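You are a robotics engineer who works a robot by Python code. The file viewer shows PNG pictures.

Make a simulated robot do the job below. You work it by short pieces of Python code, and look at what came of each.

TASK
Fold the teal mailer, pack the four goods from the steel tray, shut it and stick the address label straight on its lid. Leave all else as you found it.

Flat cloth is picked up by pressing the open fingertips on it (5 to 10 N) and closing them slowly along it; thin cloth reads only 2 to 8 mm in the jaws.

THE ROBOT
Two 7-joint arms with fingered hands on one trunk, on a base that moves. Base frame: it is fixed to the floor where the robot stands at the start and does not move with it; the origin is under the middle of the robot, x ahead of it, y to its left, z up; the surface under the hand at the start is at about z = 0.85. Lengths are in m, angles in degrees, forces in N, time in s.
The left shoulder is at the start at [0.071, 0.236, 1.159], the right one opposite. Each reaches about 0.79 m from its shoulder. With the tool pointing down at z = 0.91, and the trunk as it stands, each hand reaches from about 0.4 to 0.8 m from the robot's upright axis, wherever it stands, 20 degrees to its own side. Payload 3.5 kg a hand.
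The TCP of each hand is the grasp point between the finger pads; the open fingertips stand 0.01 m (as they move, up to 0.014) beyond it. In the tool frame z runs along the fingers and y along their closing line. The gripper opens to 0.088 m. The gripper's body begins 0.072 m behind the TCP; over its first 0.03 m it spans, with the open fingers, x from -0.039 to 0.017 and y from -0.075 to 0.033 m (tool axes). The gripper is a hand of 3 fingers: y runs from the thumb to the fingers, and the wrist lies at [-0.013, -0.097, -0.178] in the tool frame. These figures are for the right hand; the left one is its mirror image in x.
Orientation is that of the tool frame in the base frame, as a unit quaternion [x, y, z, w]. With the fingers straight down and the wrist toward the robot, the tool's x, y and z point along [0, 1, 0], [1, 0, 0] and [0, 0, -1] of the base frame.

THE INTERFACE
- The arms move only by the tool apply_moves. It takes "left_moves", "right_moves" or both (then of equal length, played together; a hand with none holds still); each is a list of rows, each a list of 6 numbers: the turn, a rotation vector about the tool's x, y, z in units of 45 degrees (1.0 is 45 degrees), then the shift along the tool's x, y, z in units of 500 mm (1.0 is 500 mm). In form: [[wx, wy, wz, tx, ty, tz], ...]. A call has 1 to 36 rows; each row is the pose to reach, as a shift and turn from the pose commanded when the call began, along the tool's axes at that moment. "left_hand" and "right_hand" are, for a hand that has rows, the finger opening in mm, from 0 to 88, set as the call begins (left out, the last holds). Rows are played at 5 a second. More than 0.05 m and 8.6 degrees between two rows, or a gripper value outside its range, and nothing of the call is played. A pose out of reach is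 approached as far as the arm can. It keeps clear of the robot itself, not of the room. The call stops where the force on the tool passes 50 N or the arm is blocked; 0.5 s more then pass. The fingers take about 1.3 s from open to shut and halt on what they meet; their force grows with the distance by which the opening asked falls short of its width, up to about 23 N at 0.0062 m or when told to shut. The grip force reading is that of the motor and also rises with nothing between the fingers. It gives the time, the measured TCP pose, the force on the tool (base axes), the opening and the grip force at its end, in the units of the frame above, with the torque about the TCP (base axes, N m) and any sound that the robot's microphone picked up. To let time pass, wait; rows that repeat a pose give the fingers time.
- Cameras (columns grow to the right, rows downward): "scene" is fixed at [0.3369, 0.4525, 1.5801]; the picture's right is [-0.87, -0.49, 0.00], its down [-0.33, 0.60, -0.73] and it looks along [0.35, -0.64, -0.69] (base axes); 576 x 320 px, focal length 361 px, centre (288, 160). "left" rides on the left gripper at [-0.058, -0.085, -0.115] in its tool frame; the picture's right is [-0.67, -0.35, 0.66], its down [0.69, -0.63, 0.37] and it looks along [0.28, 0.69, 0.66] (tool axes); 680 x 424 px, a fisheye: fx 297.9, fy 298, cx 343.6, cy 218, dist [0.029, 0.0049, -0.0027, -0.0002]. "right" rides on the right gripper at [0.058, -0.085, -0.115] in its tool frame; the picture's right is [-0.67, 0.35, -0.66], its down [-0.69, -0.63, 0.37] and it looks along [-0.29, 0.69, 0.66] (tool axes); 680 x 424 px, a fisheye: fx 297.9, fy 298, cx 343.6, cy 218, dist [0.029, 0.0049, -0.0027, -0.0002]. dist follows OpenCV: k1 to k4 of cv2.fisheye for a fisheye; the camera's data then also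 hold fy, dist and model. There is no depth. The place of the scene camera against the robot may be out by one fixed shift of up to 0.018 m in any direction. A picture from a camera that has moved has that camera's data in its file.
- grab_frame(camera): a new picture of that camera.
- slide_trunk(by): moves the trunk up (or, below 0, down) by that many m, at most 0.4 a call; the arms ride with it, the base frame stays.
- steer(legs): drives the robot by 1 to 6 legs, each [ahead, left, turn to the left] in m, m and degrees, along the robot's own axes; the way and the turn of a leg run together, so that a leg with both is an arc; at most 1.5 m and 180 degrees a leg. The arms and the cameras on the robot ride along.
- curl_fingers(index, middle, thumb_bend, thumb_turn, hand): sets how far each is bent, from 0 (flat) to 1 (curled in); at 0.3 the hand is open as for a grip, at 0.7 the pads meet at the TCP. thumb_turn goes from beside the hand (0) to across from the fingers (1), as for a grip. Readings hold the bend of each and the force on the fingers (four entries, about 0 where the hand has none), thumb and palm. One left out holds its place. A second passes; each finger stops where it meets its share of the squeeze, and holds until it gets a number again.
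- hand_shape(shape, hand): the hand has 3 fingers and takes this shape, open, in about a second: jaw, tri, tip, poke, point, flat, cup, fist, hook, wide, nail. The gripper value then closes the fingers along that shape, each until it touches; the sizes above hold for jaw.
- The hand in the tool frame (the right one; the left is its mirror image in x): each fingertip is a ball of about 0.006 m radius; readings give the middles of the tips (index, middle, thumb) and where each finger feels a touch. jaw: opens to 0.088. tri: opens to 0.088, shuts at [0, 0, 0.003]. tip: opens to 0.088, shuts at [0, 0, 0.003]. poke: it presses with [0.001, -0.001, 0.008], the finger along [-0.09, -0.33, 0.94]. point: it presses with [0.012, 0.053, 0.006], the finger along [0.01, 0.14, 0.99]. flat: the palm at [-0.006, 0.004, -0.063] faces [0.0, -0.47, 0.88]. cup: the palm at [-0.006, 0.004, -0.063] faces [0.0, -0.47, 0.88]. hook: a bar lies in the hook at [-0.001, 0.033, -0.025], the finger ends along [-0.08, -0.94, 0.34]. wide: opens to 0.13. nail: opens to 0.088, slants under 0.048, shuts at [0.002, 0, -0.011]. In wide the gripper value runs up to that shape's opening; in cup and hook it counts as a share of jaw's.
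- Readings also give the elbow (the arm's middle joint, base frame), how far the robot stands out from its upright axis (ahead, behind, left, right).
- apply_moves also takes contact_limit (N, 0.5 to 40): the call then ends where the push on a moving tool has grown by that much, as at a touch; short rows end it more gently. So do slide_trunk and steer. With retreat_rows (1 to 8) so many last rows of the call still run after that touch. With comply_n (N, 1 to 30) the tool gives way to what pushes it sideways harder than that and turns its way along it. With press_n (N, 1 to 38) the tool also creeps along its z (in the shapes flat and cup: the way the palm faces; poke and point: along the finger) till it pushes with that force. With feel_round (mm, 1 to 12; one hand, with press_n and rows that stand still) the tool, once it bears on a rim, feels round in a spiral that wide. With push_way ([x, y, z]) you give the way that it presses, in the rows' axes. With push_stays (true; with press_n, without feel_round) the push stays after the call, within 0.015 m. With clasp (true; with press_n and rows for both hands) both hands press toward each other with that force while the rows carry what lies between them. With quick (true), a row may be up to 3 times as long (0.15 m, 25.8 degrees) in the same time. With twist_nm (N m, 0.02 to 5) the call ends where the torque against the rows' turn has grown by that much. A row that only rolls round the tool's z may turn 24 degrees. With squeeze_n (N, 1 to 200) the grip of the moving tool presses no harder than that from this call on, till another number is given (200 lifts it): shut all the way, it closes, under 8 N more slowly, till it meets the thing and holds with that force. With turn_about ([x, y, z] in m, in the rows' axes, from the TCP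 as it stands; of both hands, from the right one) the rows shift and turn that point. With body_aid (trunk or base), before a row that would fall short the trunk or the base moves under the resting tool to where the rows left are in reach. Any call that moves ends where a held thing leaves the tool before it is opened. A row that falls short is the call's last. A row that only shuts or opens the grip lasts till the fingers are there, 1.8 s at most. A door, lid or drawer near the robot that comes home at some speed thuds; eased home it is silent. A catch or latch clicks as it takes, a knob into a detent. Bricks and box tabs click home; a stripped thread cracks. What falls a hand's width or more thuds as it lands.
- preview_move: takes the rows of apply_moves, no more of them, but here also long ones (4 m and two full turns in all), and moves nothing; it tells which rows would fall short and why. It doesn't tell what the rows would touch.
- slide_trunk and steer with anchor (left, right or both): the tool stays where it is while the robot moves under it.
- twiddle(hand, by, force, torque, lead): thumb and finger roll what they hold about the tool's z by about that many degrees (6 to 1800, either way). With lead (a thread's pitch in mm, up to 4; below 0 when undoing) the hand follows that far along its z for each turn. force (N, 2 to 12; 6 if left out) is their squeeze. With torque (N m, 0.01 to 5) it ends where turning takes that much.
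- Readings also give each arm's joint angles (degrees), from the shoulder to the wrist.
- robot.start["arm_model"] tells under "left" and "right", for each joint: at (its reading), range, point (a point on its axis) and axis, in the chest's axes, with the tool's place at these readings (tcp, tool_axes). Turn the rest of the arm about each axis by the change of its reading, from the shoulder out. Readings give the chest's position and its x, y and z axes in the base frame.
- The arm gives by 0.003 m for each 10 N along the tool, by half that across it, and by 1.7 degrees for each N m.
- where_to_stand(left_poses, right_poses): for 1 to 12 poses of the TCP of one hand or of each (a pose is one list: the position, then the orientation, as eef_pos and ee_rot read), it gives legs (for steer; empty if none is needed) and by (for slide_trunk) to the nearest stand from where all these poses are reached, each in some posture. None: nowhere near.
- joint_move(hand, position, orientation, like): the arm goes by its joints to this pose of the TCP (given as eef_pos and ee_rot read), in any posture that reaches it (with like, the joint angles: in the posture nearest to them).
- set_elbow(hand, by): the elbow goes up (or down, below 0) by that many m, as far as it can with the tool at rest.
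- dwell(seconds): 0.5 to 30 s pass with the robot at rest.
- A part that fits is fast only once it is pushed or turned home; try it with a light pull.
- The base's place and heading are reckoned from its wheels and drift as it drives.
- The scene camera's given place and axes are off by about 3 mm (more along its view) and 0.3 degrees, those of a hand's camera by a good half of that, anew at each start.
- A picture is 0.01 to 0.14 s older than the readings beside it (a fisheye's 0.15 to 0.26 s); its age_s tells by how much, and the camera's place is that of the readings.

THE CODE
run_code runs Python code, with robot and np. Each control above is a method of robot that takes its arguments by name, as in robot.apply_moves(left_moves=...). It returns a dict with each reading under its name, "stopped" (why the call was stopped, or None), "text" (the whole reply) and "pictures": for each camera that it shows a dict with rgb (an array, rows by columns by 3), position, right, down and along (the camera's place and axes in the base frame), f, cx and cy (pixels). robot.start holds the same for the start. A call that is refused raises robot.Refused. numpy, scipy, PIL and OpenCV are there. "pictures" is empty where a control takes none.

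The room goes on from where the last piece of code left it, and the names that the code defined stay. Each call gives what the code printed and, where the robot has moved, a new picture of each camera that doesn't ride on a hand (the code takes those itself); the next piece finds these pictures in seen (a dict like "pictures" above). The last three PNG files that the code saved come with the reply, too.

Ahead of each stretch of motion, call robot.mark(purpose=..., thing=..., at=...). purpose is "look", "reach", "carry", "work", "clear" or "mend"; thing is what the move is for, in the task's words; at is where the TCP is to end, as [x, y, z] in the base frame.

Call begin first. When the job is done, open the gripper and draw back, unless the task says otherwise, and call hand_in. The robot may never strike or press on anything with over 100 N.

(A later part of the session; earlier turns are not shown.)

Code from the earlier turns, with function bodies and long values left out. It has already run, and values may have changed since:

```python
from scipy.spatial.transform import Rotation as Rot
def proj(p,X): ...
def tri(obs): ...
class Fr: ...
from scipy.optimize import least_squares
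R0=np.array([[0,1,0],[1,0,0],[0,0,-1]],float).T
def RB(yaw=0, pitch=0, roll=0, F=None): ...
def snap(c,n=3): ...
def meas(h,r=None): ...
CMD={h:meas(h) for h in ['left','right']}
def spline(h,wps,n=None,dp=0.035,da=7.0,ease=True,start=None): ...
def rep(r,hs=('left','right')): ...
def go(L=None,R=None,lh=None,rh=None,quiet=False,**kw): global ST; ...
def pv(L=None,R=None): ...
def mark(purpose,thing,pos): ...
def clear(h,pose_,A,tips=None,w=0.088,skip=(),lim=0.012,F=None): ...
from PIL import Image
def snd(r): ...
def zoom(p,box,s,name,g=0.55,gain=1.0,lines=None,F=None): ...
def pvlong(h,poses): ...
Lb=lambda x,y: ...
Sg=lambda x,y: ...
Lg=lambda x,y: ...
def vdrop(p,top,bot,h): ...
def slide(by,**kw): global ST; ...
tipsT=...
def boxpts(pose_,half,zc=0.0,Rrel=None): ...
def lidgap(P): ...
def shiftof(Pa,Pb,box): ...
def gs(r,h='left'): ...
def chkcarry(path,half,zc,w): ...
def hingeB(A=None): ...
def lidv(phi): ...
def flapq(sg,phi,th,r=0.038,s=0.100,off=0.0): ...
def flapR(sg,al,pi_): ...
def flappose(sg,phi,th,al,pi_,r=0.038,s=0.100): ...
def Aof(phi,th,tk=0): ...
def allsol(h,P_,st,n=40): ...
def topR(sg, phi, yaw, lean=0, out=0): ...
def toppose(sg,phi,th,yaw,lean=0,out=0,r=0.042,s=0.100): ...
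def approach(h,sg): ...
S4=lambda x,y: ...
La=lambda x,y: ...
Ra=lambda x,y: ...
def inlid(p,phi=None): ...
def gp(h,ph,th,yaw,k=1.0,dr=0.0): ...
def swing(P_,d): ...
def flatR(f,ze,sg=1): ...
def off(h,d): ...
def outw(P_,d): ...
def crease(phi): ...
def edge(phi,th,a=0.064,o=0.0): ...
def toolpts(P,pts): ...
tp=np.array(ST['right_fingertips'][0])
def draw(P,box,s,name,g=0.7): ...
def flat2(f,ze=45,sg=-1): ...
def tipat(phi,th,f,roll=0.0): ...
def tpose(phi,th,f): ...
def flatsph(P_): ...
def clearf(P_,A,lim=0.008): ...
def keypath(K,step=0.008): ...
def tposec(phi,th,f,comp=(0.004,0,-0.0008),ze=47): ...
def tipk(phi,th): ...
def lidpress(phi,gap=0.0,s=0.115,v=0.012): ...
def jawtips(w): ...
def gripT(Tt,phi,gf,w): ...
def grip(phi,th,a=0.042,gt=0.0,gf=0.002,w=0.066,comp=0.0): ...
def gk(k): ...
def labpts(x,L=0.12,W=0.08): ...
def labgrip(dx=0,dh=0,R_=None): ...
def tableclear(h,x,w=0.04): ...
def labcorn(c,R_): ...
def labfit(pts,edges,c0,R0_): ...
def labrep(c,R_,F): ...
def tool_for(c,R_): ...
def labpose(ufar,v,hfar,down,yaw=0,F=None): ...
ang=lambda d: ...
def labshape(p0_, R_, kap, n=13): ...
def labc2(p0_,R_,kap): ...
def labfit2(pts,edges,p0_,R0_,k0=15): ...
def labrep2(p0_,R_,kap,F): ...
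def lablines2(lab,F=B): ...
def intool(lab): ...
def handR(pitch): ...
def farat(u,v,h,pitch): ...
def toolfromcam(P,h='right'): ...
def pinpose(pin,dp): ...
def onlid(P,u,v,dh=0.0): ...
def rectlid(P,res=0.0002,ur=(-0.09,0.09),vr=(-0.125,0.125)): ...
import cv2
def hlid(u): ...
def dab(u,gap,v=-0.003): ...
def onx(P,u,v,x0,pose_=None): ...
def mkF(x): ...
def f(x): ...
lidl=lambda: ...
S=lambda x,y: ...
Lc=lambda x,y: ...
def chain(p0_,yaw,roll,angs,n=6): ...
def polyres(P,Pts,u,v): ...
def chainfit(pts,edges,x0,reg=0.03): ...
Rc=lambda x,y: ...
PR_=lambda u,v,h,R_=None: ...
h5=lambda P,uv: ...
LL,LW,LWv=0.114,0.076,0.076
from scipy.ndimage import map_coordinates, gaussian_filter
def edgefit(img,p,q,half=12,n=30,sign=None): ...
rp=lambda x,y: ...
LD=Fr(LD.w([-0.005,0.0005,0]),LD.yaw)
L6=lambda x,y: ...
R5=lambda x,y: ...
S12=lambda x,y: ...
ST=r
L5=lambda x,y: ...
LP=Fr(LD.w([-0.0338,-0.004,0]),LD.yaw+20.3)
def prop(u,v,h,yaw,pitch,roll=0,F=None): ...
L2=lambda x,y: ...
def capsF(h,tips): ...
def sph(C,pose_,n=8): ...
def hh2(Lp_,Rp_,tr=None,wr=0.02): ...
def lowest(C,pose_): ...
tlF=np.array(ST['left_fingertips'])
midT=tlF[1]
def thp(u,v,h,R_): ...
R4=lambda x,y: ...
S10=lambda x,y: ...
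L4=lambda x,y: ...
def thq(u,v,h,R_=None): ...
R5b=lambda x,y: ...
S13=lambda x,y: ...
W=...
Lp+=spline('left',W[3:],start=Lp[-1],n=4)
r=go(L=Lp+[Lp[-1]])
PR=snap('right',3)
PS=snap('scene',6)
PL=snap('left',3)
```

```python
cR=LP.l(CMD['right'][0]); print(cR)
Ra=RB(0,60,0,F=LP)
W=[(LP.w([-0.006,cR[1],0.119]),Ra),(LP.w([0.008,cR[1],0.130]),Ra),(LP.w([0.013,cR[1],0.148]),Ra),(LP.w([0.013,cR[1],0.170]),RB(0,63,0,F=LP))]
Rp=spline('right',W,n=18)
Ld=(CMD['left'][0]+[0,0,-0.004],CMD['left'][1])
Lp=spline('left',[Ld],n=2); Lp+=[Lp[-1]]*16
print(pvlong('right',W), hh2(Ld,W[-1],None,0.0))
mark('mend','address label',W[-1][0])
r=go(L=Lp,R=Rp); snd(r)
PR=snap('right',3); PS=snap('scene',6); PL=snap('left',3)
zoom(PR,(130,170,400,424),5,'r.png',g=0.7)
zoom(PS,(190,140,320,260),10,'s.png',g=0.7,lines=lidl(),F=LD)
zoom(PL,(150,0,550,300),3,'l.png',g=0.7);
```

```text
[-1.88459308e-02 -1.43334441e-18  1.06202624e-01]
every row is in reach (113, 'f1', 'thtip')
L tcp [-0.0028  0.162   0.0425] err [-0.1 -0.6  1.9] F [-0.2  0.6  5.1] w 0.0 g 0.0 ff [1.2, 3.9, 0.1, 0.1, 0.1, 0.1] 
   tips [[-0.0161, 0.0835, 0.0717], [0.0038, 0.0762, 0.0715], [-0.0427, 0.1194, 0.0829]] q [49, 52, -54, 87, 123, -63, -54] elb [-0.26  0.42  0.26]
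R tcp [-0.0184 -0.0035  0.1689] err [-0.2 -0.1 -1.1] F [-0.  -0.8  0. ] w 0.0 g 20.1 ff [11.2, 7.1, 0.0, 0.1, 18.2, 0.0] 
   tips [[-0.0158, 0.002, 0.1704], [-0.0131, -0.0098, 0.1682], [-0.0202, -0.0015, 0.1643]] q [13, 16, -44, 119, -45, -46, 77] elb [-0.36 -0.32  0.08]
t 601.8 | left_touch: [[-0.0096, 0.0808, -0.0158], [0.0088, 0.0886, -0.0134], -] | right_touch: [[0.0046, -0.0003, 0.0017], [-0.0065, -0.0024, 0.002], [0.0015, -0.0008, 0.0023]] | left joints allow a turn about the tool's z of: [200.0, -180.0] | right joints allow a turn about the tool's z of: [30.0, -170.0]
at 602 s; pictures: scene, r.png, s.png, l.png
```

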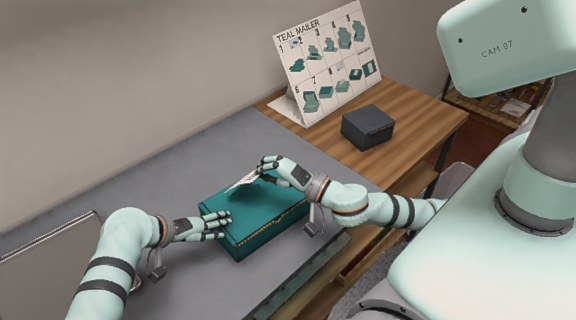

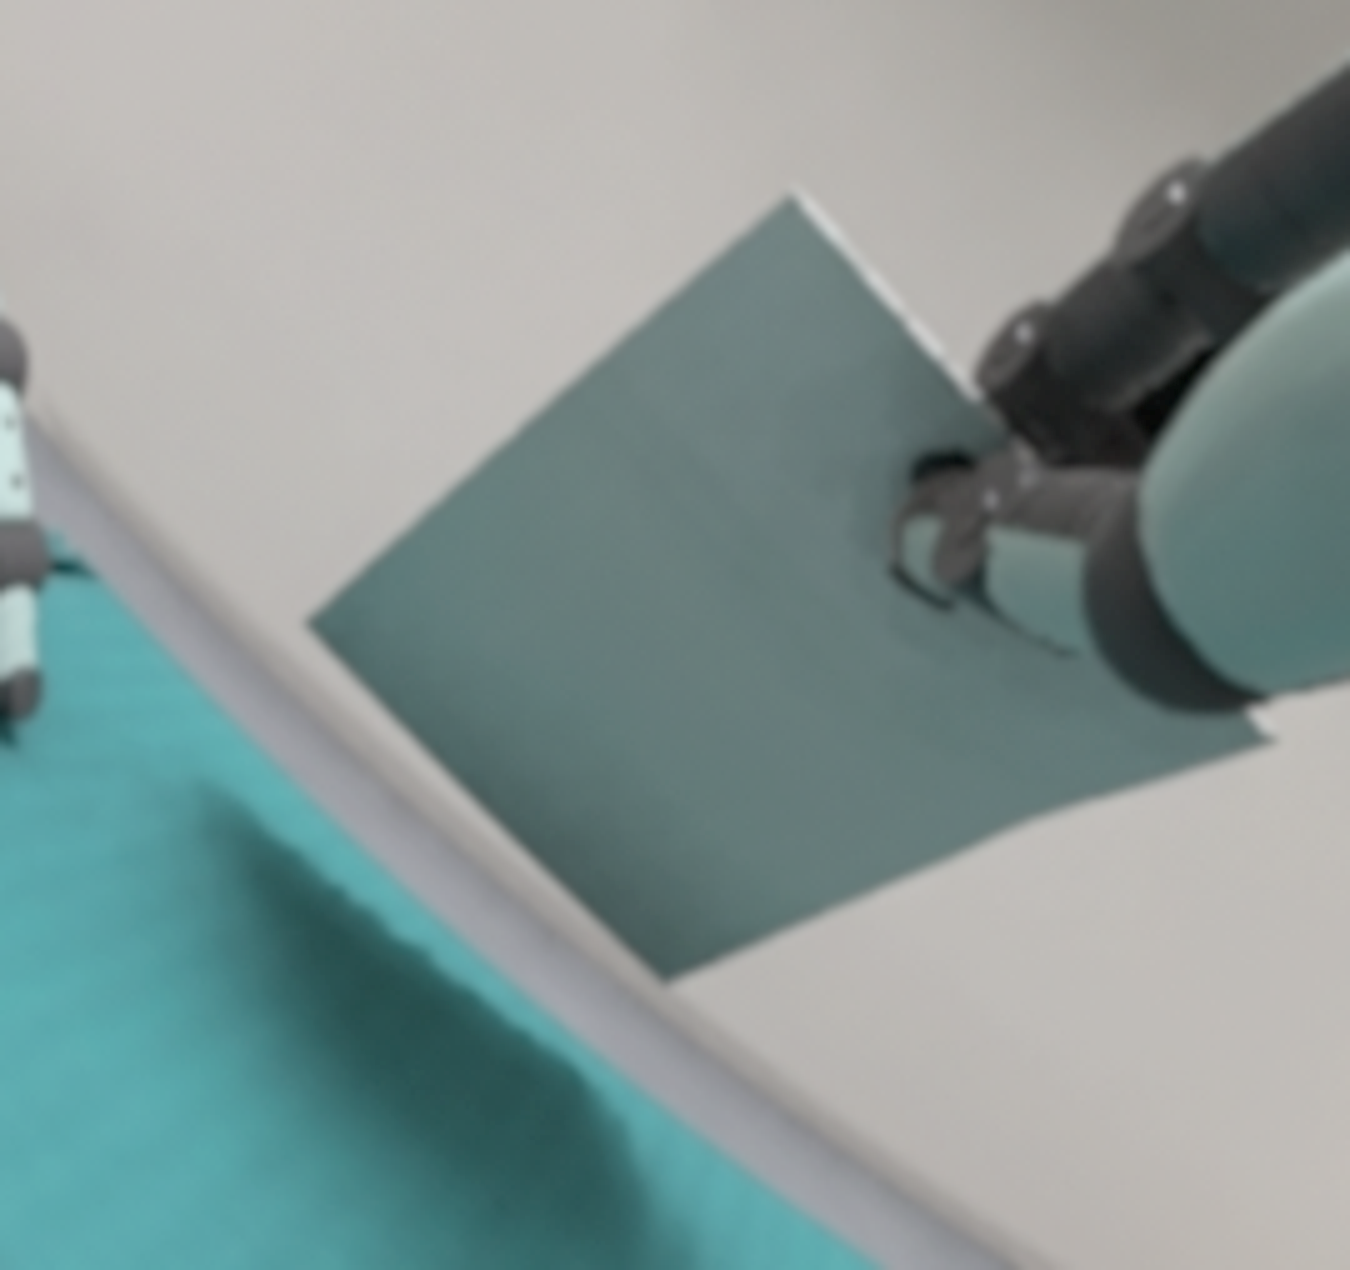

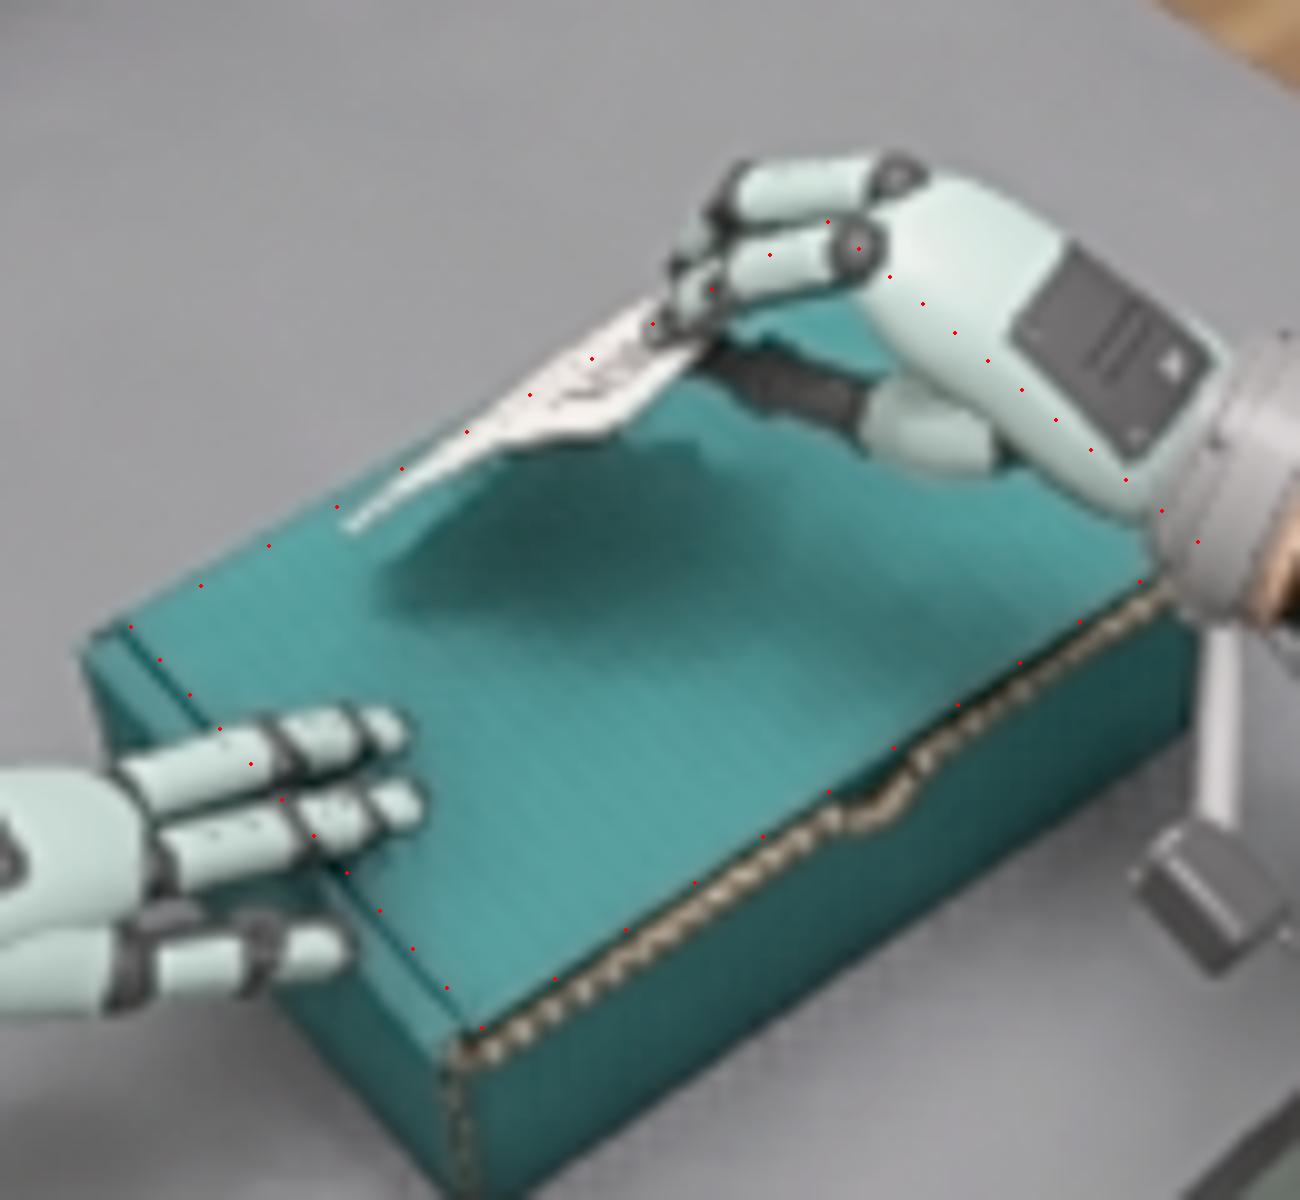

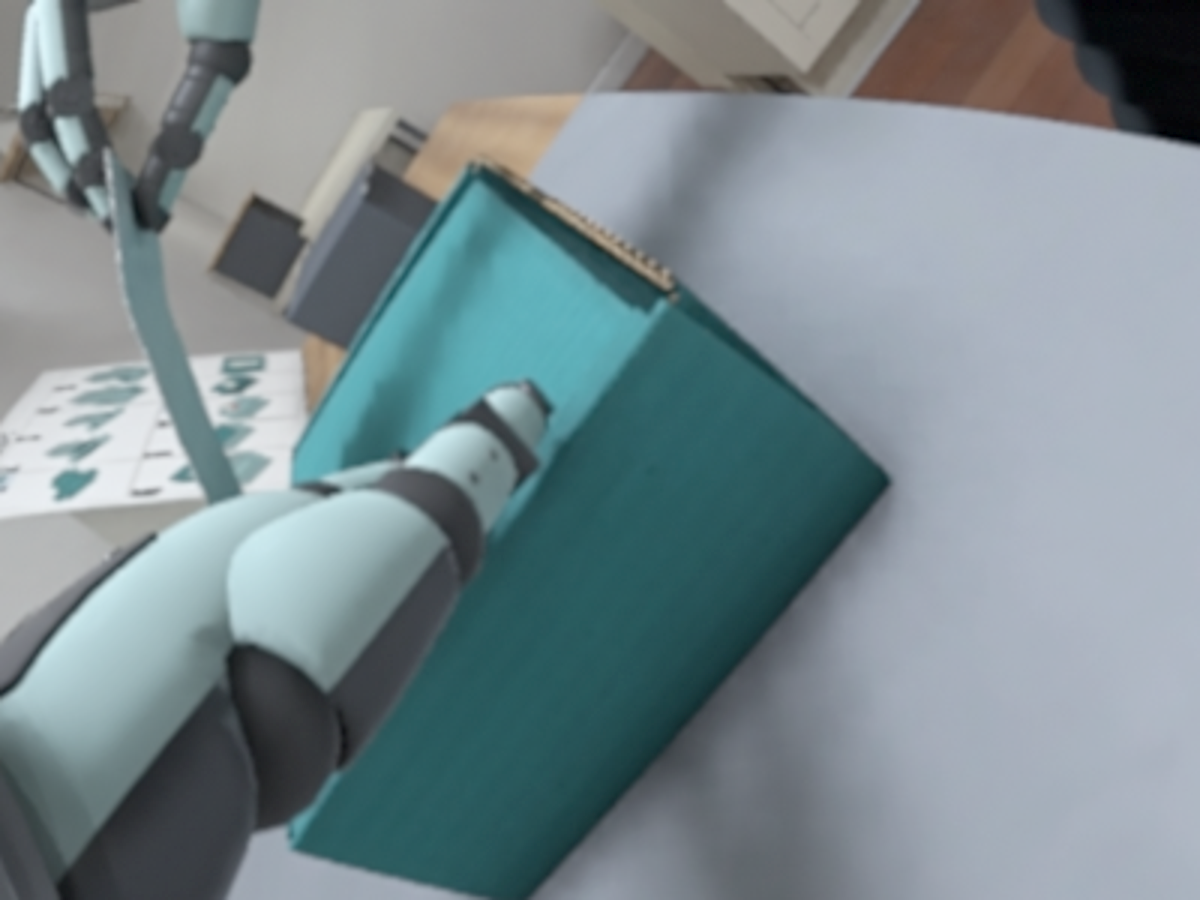

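```python
def chain3(x,F):
    R_=F.R@Rot.from_euler('ZX',x[3:5],degrees=True).as_matrix(); p0_=F.w(x[:3]/1000)
    a=np.radians(x[5:8]); d=np.stack([np.cos(a),0*a,-np.sin(a)],1)*LL/3
    C=np.r_[[[0,0,0]],np.cumsum(d,0)]
    return p0_+(C+[0,LW/2,0])@R_.T,p0_+(C-[0,LW/2,0])@R_.T
def fit3(pts,edges,x0,F):
    def f(x):
        Lf,Rg=chain3(x,F); C={'NL':Lf[0],'NR':Rg[0],'FL':Lf[-1],'FR':Rg[-1]}; r=[]
        for P,k,u,v in pts: r+=list(proj(P,C[k])+0.5-[u,v])
        for P,k,u,v in edges: r.append(polyres(P,{'L':Lf,'R':Rg,'N':np.array([Lf[0],Rg[0]]),'F':np.array([Lf[-1],Rg[-1]])}[k],u,v))
        return np.r_[r,0.03*(x[7]-x[6])]
    s=least_squares(f,np.array(x0,float),loss='soft_l1'); print('res',s.fun.round(1)); Lf,Rg=chain3(s.x,F)
    print('near',s.x[:3].round(1),'yaw,roll',s.x[3:5].round(1),'angs',s.x[5:].round(0),'FL',F.l(Lf[-1]).round(4),'FR',F.l(Rg[-1]).round(4))
    return s.x,Lf,Rg
Ra_=lambda x,y:(130+x/5,170+y/5); Sa=lambda x,y:(190+x/10,140+y/10); La=lambda x,y:(150+x/3,y/3)
pts=[(PR,'NL',*Ra_(795,187)),(PR,'NR',*Ra_(1279,740)),(PR,'FL',*Ra_(305,625)),(PR,'FR',*Ra_(666,985)),(PS,'FL',*Sa(343,530)),(PS,'NL',*Sa(615,432)),(PL,'NL',*La(108,147))]
edges=[(PR,'R',*Ra_(1030,818)),(PR,'R',*Ra_(850,905)),(PR,'L',*Ra_(600,355)),(PL,'L',*La(127,300)),(PL,'L',*La(172,420)),(PL,'L',*La(208,498)),(PL,'R',*La(163,290)),(PL,'R',*La(240,490))]
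xl,Lf,Rg=fit3(pts,edges,[5,0,175,0,0,35,45,47],LP)
p,R_=meas('right'); wv=(Lf[0]-Rg[0])/LW; wT=R_.T@wv; fT=R_.T@((Lf[-1]+Rg[-1])/2-p); print(wT.round(3),fT.round(4),R_.T@((Lf[0]+Rg[0])/2-p),LP.l(p))
for pt in (63,67,70):
    R2=handR(pt); print(pt,Rot.from_matrix(LD.R.T@R2@R0.T).as_euler('ZYX',degrees=True).round(1),(LD.R.T@R2@fT).round(4),tableclear('right',(LD.w([-0.04,0,0.103]),R2)))
```

```text
res [-0.7  0.5  0.6 -0.1 -1.4 -0.1  0.  -0.1  0.5  1.4  1.1  0.6 -1.4 -0.2
  1.1  0.6 -0.4 -0.6  0.4 -1.  -0.1 -0.8 -0. ]
near [  2.9   1.7 173.1] yaw,roll [-5.2  5.8] angs [36. 48. 47.] FL [0.0887 0.0398 0.0988] FR [ 0.0818 -0.0355  0.0911]
[0.99  0.139 0.033] [ 0.0024 -0.0316  0.0986] [ 0.00170196 -0.0009115  -0.01073293] [1.28382051e-02 5.82157851e-07 1.68900000e-01]
63 [ 17.3 -62.  -13.5] [ 0.0733  0.0012 -0.0731] ('cam', 52)
67 [ 19.9 -65.8 -16.4] [ 0.0782  0.0012 -0.0678] ('cam', 40)
70 [ 22.5 -68.6 -19.2] [ 0.0817  0.0012 -0.0636] ('cam', 32)
at 602 s; pictures: none, as the robot has not moved
```

```python
from matplotlib.path import Path as MP
outl=MP(np.array([(0,370),(270,455),(470,325),(565,300),(615,262),(665,255),(672,280),(660,315),(626,360),(608,395),(554,445),(519,514),(472,555),(440,625),(372,725),(350,848),(0,848)])/2)
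def camat(pose_):
    p,R_=meas('left'); dR=pose_[1]@R_.T; Q=dict(PL)
    Q['position']=pose_[0]+dR@(PL['position']-p)
    for k in('right','down','along'): Q[k]=dR@PL[k]
    return Q
tp=np.array([[0.057,0.038,0.0695],[0.057,0,0.0695],[0.057,-0.038,0.0695],[0.019,0.038,0.069],[0.019,-0.038,0.069],[-0.048,0.038,0.11],[0.071,0.08,0.07],[0.071,-0.08,0.07]])
for u,v,h,pt,ro,yw in [(0.05,0.05,0.12,6,8,-90),(0.06,0.03,0.13,6,8,-90),(0.08,0.02,0.12,6,8,-90),(0.06,0.02,0.15,10,8,-90),(0.09,0.0,0.12,4,0,-85),(0.09,0.02,0.13,6,0,-80),(0.075,0.03,0.14,10,0,-80)]:
    P_=prop(u,v,h,yw,pt,ro,F=LD); Q=camat(P_); uv=proj(Q,LD.w(tp))
    print((u,v,h,pt,ro,yw),LD.l(Q['position']).round(3),~outl.contains_points(uv),pvlong('left',[P_])[:40])
```

```text
Traceback (most recent call last):
  File "code419", line 1, in <module>
    from matplotlib.path import Path as MP
ModuleNotFoundError: No module named 'matplotlib'
at 602 s; pictures: none, as the robot has not moved
```

```python
outl=(np.array([(0,370),(270,455),(470,325),(565,300),(615,262),(665,255),(672,280),(660,315),(626,360),(608,395),(554,445),(519,514),(472,555),(440,625),(372,725),(350,848),(0,848)])/2).astype(np.float32)
def camat(pose_):
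    p,R_=meas('left'); dR=pose_[1]@R_.T; Q=dict(PL)
    Q['position']=pose_[0]+dR@(PL['position']-p)
    for k in('right','down','along'): Q[k]=dR@PL[k]
    return Q
tp=np.array([[0.057,0.038,0.0695],[0.057,0,0.0695],[0.057,-0.038,0.0695],[0.019,0.038,0.069],[0.019,-0.038,0.069],[-0.048,0.038,0.11],[0.071,0.08,0.07],[0.071,-0.08,0.07]])
for u,v,h,pt,ro,yw in [(0.05,0.05,0.12,6,8,-90),(0.06,0.03,0.13,6,8,-90),(0.08,0.02,0.12,6,8,-90),(0.06,0.02,0.15,10,8,-90),(0.09,0.0,0.12,4,0,-85),(0.09,0.02,0.13,6,0,-80),(0.075,0.03,0.14,10,0,-80),(0.06,0.05,0.14,10,0,-80),(0.07,0.04,0.13,5,-5,-75)]:
    P_=prop(u,v,h,yw,pt,ro,F=LD); Q=camat(P_); uv=proj(Q,LD.w(tp))
    print((u,v,h,pt,ro,yw),LD.l(Q['position']).round(3),[round(-cv2.pointPolygonTest(outl,(float(a),float(b)),True)) for a,b in uv],pvlong('left',[P_])[:40])
```

```text
(0.05, 0.05, 0.12, 6, 8, -90) [-0.031  0.232  0.191] [29, 9, -9, 32, 2, 73, 60, -16] every row is in reach
(0.06, 0.03, 0.13, 6, 8, -90) [-0.021  0.212  0.201] [54, 29, 9, 60, 20, 93, 88, -9] every row is in reach
(0.08, 0.02, 0.12, 6, 8, -90) [-0.001  0.202  0.191] [53, 25, 7, 66, 33, 126, 88, -13] every row is in reach
(0.06, 0.02, 0.15, 10, 8, -90) [-0.021  0.207  0.208] [84, 59, 38, 91, 47, 108, 120, 19] every row is in reach
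(0.09, 0.0, 0.12, 4, 0, -85) [0.007 0.174 0.208] [77, 44, 21, 97, 50, 157, 115, -3] every row is in reach
(0.09, 0.02, 0.13, 6, 0, -80) [-0.008  0.189  0.211] [72, 44, 27, 94, 57, 150, 102, 6] every row is in reach
(0.075, 0.03, 0.14, 10, 0, -80) [-0.024  0.204  0.208] [72, 48, 30, 88, 52, 126, 99, 11] every row is in reach
(0.06, 0.05, 0.14, 10, 0, -80) [-0.039  0.224  0.208] [53, 34, 18, 67, 36, 98, 78, 1] every row is in reach
(0.07, 0.04, 0.13, 5, -5, -75) [-0.034  0.201  0.22 ] [49, 28, 12, 69, 38, 115, 74, -6] every row is in reach
at 602 s; pictures: scene
```

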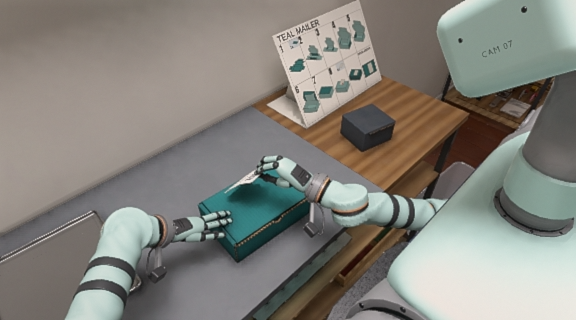

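```python
RRh=handR(66); print((LD.R.T@RRh@fT).round(4),(LD.R.T@RRh@wT).round(3))
v0=-0.0012
Rp=spline('right',[PR_(-0.0185,v0,0.158)],n=7,ease=False)
Rp+=spline('right',[PR_(-0.018,v0,0.140),PR_(-0.028,v0,0.124),PR_(-0.0355,v0,0.108)],start=Rp[-1],n=13)
Lw=prop(0.075,0.020,0.125,-85,6,4,F=LD)
Lp=[CMD['left']]*7+spline('left',[prop(0.006,0.082,0.092,-90,6,8,F=LD),prop(0.050,0.068,0.122,-87,6,6,F=LD),Lw],n=13)
def labdist(lp,rp):
    a=rp[0]; b=a+rp[1]@fT; 
    if LD.l(b)[2]<0.0695: b=LD.w([0.059,0,0.0695])
    w=rp[1]@wT; Q=np.array([a+(b-a)*s+w*t for s in np.linspace(-0.1,1,12) for t in np.linspace(-.038,.038,7)])
    return round(min(np.linalg.norm(Q-c,axis=1).min()-r for nm,c,r in sph(capsF('left',tlF),lp))*1000)
print([labdist(a,b) for a,b in zip(Lp,Rp)]); print([hh2(a,b,None,0)[0] for a,b in zip(Lp,Rp)]); print(tableclear('right',Rp[-1]),clear('right',Rp[-1],Aof(-1.8,88,90),w=0.014,lim=0.02))
r=pv(Lp,Rp)
```

```text
[ 0.077   0.0012 -0.0691] [0. 1. 0.]
[46, 49, 51, 54, 57, 59, 61, 55, 49, 43, 37, 33, 35, 39, 39, 39, 38, 39, 41, 43]
[111, 110, 109, 108, 107, 106, 105, 98, 91, 84, 78, 74, 72, 72, 74, 74, 73, 73, 71, 68]
('cam', 46) {'lid/thb': 20}
preview: every row is in reach
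left fingertips at the last pose, as now bent (base frame): [[0.738, 0.012, 0.979], [0.755, -0.001, 0.978], [0.723, 0.053, 0.993]]
right fingertips at the last pose, as now bent (base frame): [[0.648, 0.02, 0.96], [0.644, 0.008, 0.96], [0.643, 0.018, 0.954]]
at 602 s; pictures: scene
```

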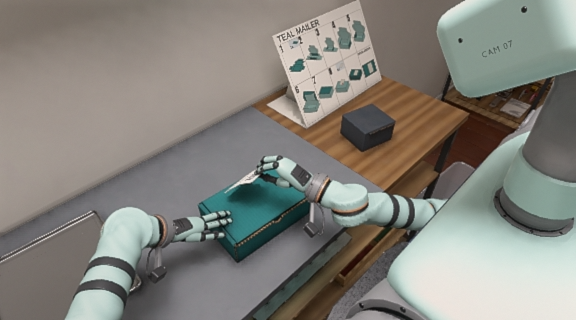

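```python
mark('carry','address label',Rp[-1][0])
r=go(L=Lp,R=Rp); snd(r)
PR=snap('right',3); PS=snap('scene',6); PL=snap('left',5)
im,us,vs=rectlid(PL); Image.fromarray(im).save('rect.png')
zoom(PR,(170,170,420,380),5,'r.png',g=0.7)
zoom(PS,(190,140,320,260),10,'s.png',g=0.7,lines=lidl(),F=LD);
```

```text
L tcp [0.063  0.1029 0.0972] err [-0.4  1.5 -1.7] F [-0.1  0.5 -0.3] w 0.0 g 0.0 ff [0.0, 0.1, 0.0, 0.0, 0.0, 0.1] 
   tips [[0.0581, 0.0254, 0.1231], [0.078, 0.0166, 0.1234], [0.0297, 0.057, 0.1399]] q [65, 42, -58, 72, 126, -68, -42] elb [-0.2   0.36  0.29]
R tcp [-0.0344 -0.0045  0.1057] err [-2.2  0.6 -2.3] F [-0.1  0.4 -0.4] w 0.0 g 19.9 ff [11.5, 6.6, 0.0, 0.0, 18.2, 0.0] 
   tips [[-0.0305, 0.0025, 0.1063], [-0.0279, -0.0137, 0.1088], [-0.0355, -0.0054, 0.1015]] q [7, 8, -50, 105, -74, -58, 94] elb [-0.4  -0.27  0.07]
t 606.3 | right_touch: [[0.005, -0.0009, 0.0022], [-0.0098, -0.0003, 0.0034], [-0.0005, 0.0, 0.003]] | left joints allow a turn about the tool's z of: [60.0, -140.0] | right joints allow a turn about the tool's z of: [30.0, -270.0]
at 606 s; pictures: scene, rect.png, r.png, s.png
```

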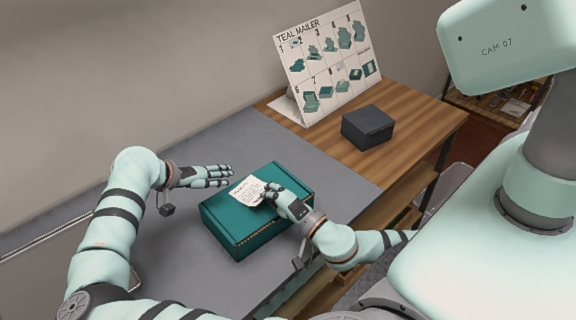

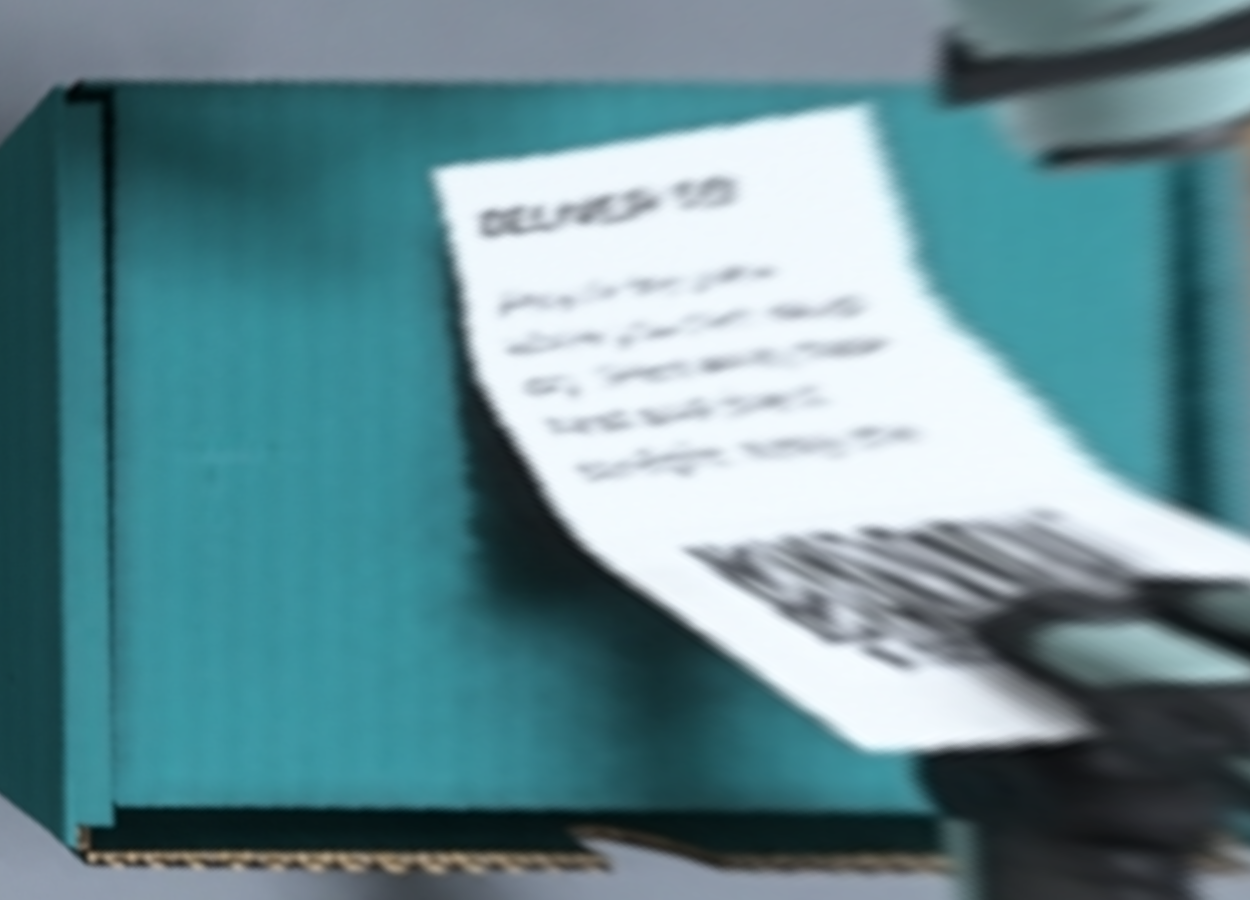

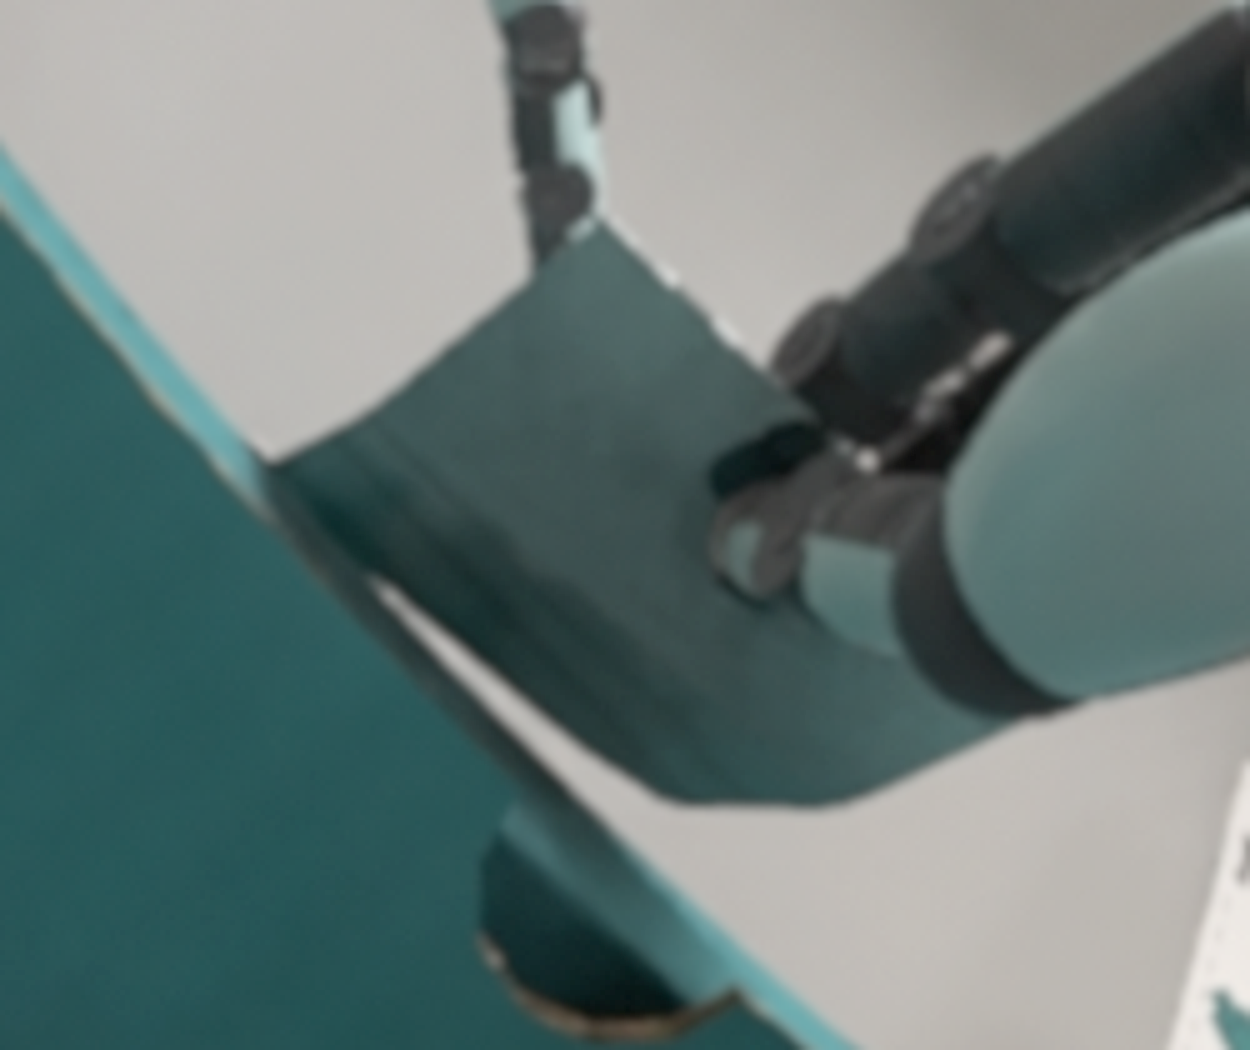

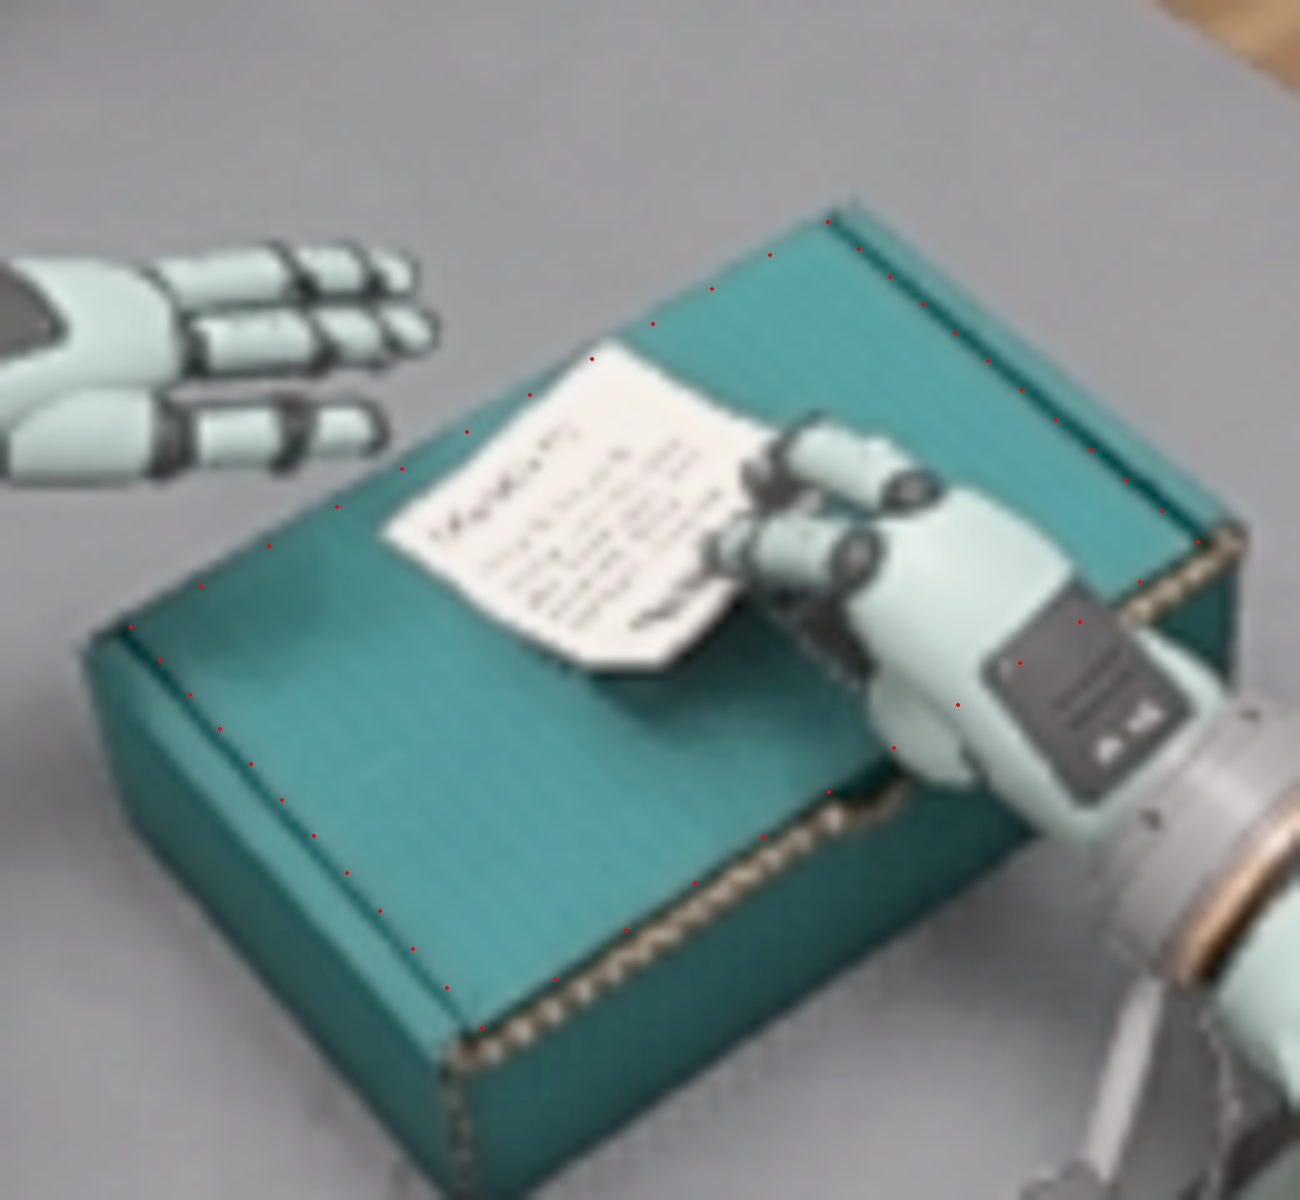

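```python
Rb_=lambda x,y:(170+x/5,170+y/5)
pts=[(PL,'FL',*rp(432,170)),(PL,'FR',*rp(872,102)),(PL,'NL',*rp(865,752)),(PR,'NL',*Rb_(600,213)),(PR,'FL',*Rb_(268,465)),(PR,'FR',*Rb_(675,801)),(PS,'FL',*Sa(380,533)),(PS,'FR',*Sa(607,340)),(PS,'NL',*Sa(665,668))]
edges=[(PL,'L',*rp(470,360)),(PL,'L',*rp(585,548)),(PL,'R',*rp(925,282)),(PL,'R',*rp(1095,462)),(PL,'N',*rp(1080,740)),(PL,'F',*rp(570,152)),(PL,'F',*rp(720,127)),(PR,'R',*Rb_(835,805)),(PR,'R',*Rb_(1010,725)),(PR,'L',*Rb_(380,405)),(PR,'N',*Rb_(770,378))]
xl,Lf,Rg=fit3(pts,edges,[-45,0,112,4,-5,40,20,5],LD)
for k,obs in (('FL',[h5(PL,rp(432,170)),h5(PR,Rb_(268,465))]),('FR',[h5(PL,rp(872,102)),h5(PR,Rb_(675,801))]),('NL',[h5(PL,rp(865,752)),h5(PR,Rb_(600,213))])):
    X,e=tri(obs); print(k,LD.l(X).round(4),np.round(e,4))
print(LD.l(meas('right')[0]).round(4),LD.l(PL['position']).round(3),ST['right_fingertips'])
```

```text
res [ -0.5   1.3  -0.   -2.4   1.9   1.3   0.6  -0.3  -2.1   0.4 -12.4  -8.
   1.9  -0.9   2.3  -0.1  -1.3  -1.4   0.7  -0.7  -0.4   0.4  -0.4   1.
  -0.3   0.3   0.9   0.7   1.   -0.6]
near [-41.7  -1.5 115.2] yaw,roll [ 4.8 -6.9] angs [42. 21.  2.] FL [0.0567 0.0396 0.0698] FR [ 0.0629 -0.0356  0.0789]
FL [0.0556 0.0392 0.0707] [0.0006 0.0006]
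FR [ 0.0666 -0.0466  0.0772] [0.0053 0.0053]
NL [-0.0444  0.0359  0.1112] [0.0008 0.0008]
[-0.0377 -0.0006  0.1057] [-0.014  0.196  0.2  ] [[0.0065, 0.0031, 0.0035], [-0.01, 0.0041, 0.0043], [-0.0003, -0.0044, 0.0007]]
at 606 s; pictures: none, as the robot has not moved
```

```python
Rm=CMD['right'][1]
dRf=lambda yw,ro:LD.R@Rot.from_euler('ZX',[yw,ro],degrees=True).as_matrix()@LD.R.T
W=[(LD.w([-0.0372,0.0050,0.1125]),dRf(-4.0,2.5)@Rm),(LD.w([-0.0368,0.0028,0.1120]),dRf(-4.8,6.5)@Rm)]
Rp=spline('right',W,n=7)
mark('carry','address label',W[-1][0])
r=go(R=Rp); snd(r)
PR=snap('right',3); PS=snap('scene',6); PL=snap('left',5)
im,us,vs=rectlid(PL); Image.fromarray(im).save('rect.png')
zoom(PR,(170,170,420,380),5,'r.png',g=0.7); print(r['right_fingertips'])
```

```text
R tcp [-0.0341 -0.0024  0.1116] err [-0.6 -1.3 -0.4] F [-0.5  0.  -0.5] w 0.0 g 19.7 ff [11.5, 6.8, 0.0, 0.0, 18.5, 0.0] 
   tips [[-0.0296, 0.0041, 0.113], [-0.0285, -0.0115, 0.1126], [-0.0337, -0.0023, 0.107]] q [6, 2, -49, 102, -78, -63, 102] elb [-0.4  -0.25  0.07]
t 608.0 | right_touch: [[0.0042, -0.0005, 0.0014], [-0.0088, -0.0003, 0.003], [0.0, -0.0008, 0.0038]] | right joints allow a turn about the tool's z of: [20.0, -290.0]
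[[0.0065, 0.0031, 0.0035], [-0.0091, 0.0031, 0.0046], [0.0001, -0.004, 0.0022]]
at 608 s; pictures: scene, rect.png, r.png
```

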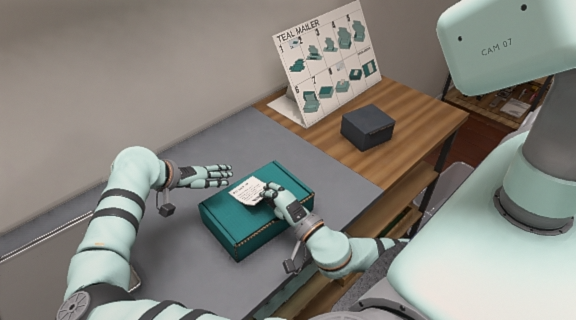

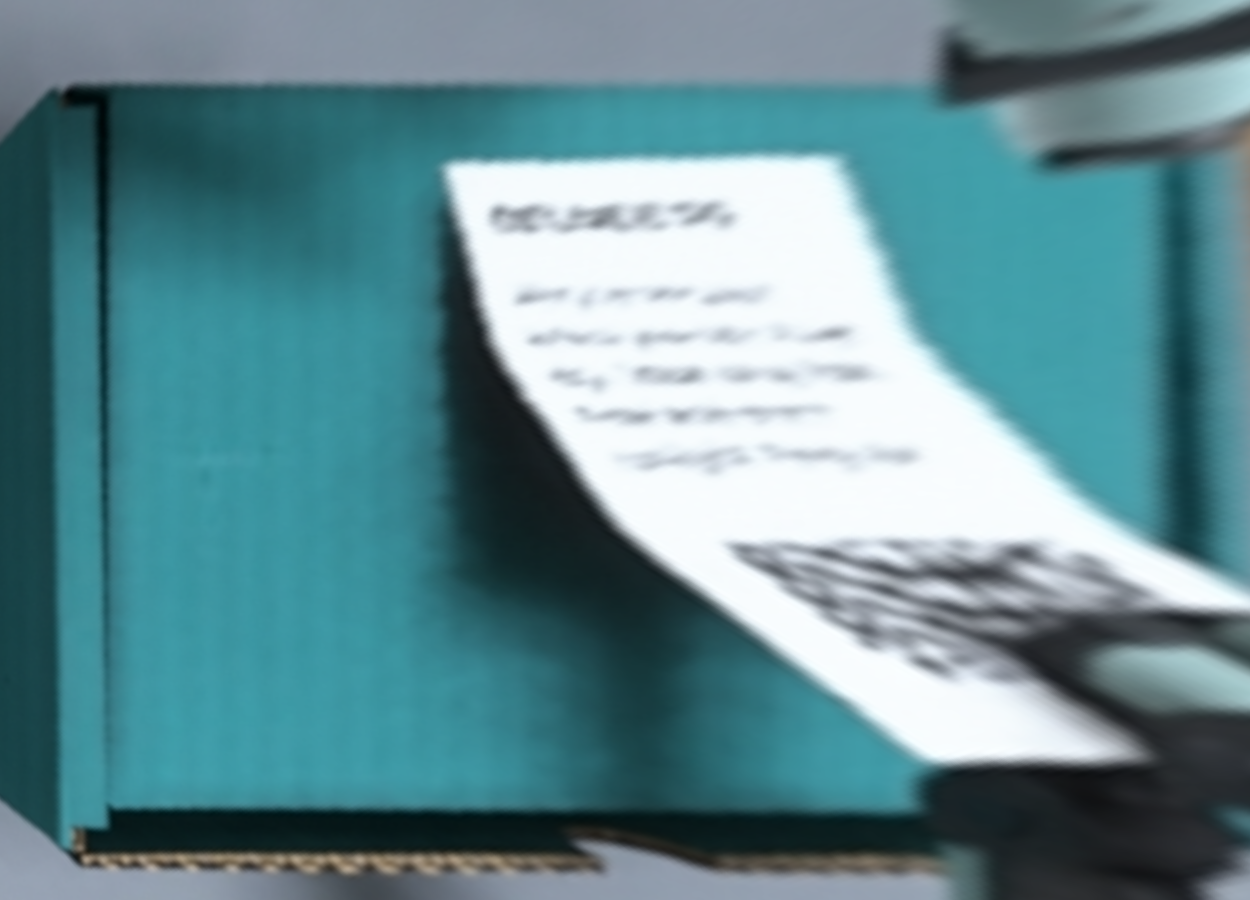

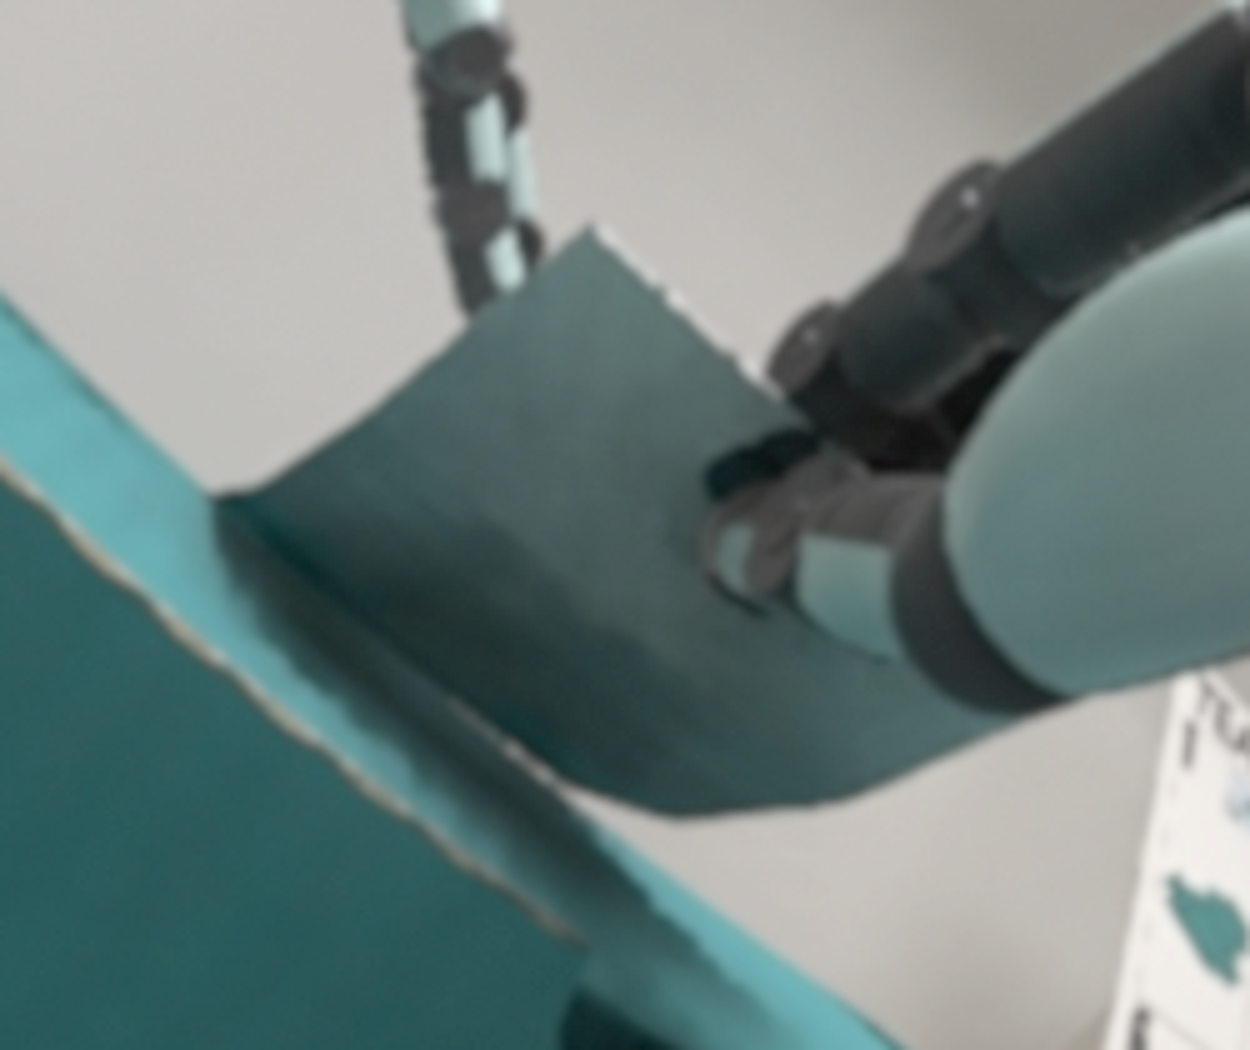

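```python
g=gaussian_filter(im[...,0].astype(float),1.5); gg=gaussian_filter(im[...,1].astype(float),1.5)
print('far',edgefit(g,(460,162),(820,155)),'near',edgefit(g,(950,765),(1130,765)))
print('lid back',edgefit(g,(130,86),(900,86)),'\nlid front',edgefit(gg,(130,808),(900,812)))
tlF=np.array([[-0.0103,0.0799,-0.0205],[0.009,0.0889,-0.0163],[-0.0344,0.0473,-0.0402]]); midT=tlF[1]
pin=lambda u,v,gap,yw=-98,pt=2,ro=10:prop(u,v,hlid(u)+0.0062+gap,yw,pt,ro,F=LD)
x=pin(0.048,-0.001,0); X=LD.l(x[0]+tlF@x[1].T); print(X.round(4),((X[:,2]-hlid(X[:,0]))*1000).round(1))
RRh=dRf(0,1.3)@CMD['right'][1]
Rp=spline('right',[PR_(-0.0325,0.0022,0.105)],n=6); Rp+=[Rp[-1]]*6
Lp=spline('left',[pin(0.052,0.001,0.018),pin(0.048,-0.001,0.002)],n=12)
print([hh2(a,b,None,0)[0] for a,b in zip(Lp,Rp)],lowest(capsF('left',tlF),Lp[-1]))
r=pv(Lp,Rp)
```

```text
far (array([640.00842395, 158.9332319 ]), np.float64(-1.0747460835910785), np.float64(0.5855734522259857)) near (array([1040.        ,  762.03843732]), np.float64(-0.029844413014701903), np.float64(0.7199131484459025))
lid back (array([515.        ,  84.34502855]), np.float64(0.059396460002114716), np.float64(0.32021966922124256)) 
lid front (array([514.99954139, 810.08828211]), np.float64(0.32661931020648305), np.float64(0.3199409970602427))
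[[ 0.0297  0.0107  0.0759]
 [ 0.048  -0.001   0.0754]
 [ 0.0074  0.0472  0.09  ]] [ 7.2  6.2 22. ]
[65, 62, 59, 56, 53, 50, 47, 44, 43, 41, 41, 41] (-3, 'f0')
preview: every row is in reach
left fingertips at the last pose, as now bent (base frame): [[0.711, 0.006, 0.927], [0.722, -0.012, 0.929], [0.701, 0.047, 0.944]]
right fingertips at the last pose, as now bent (base frame): [[0.653, 0.023, 0.958], [0.649, 0.009, 0.957], [0.647, 0.019, 0.952]]
at 608 s; pictures: scene
```

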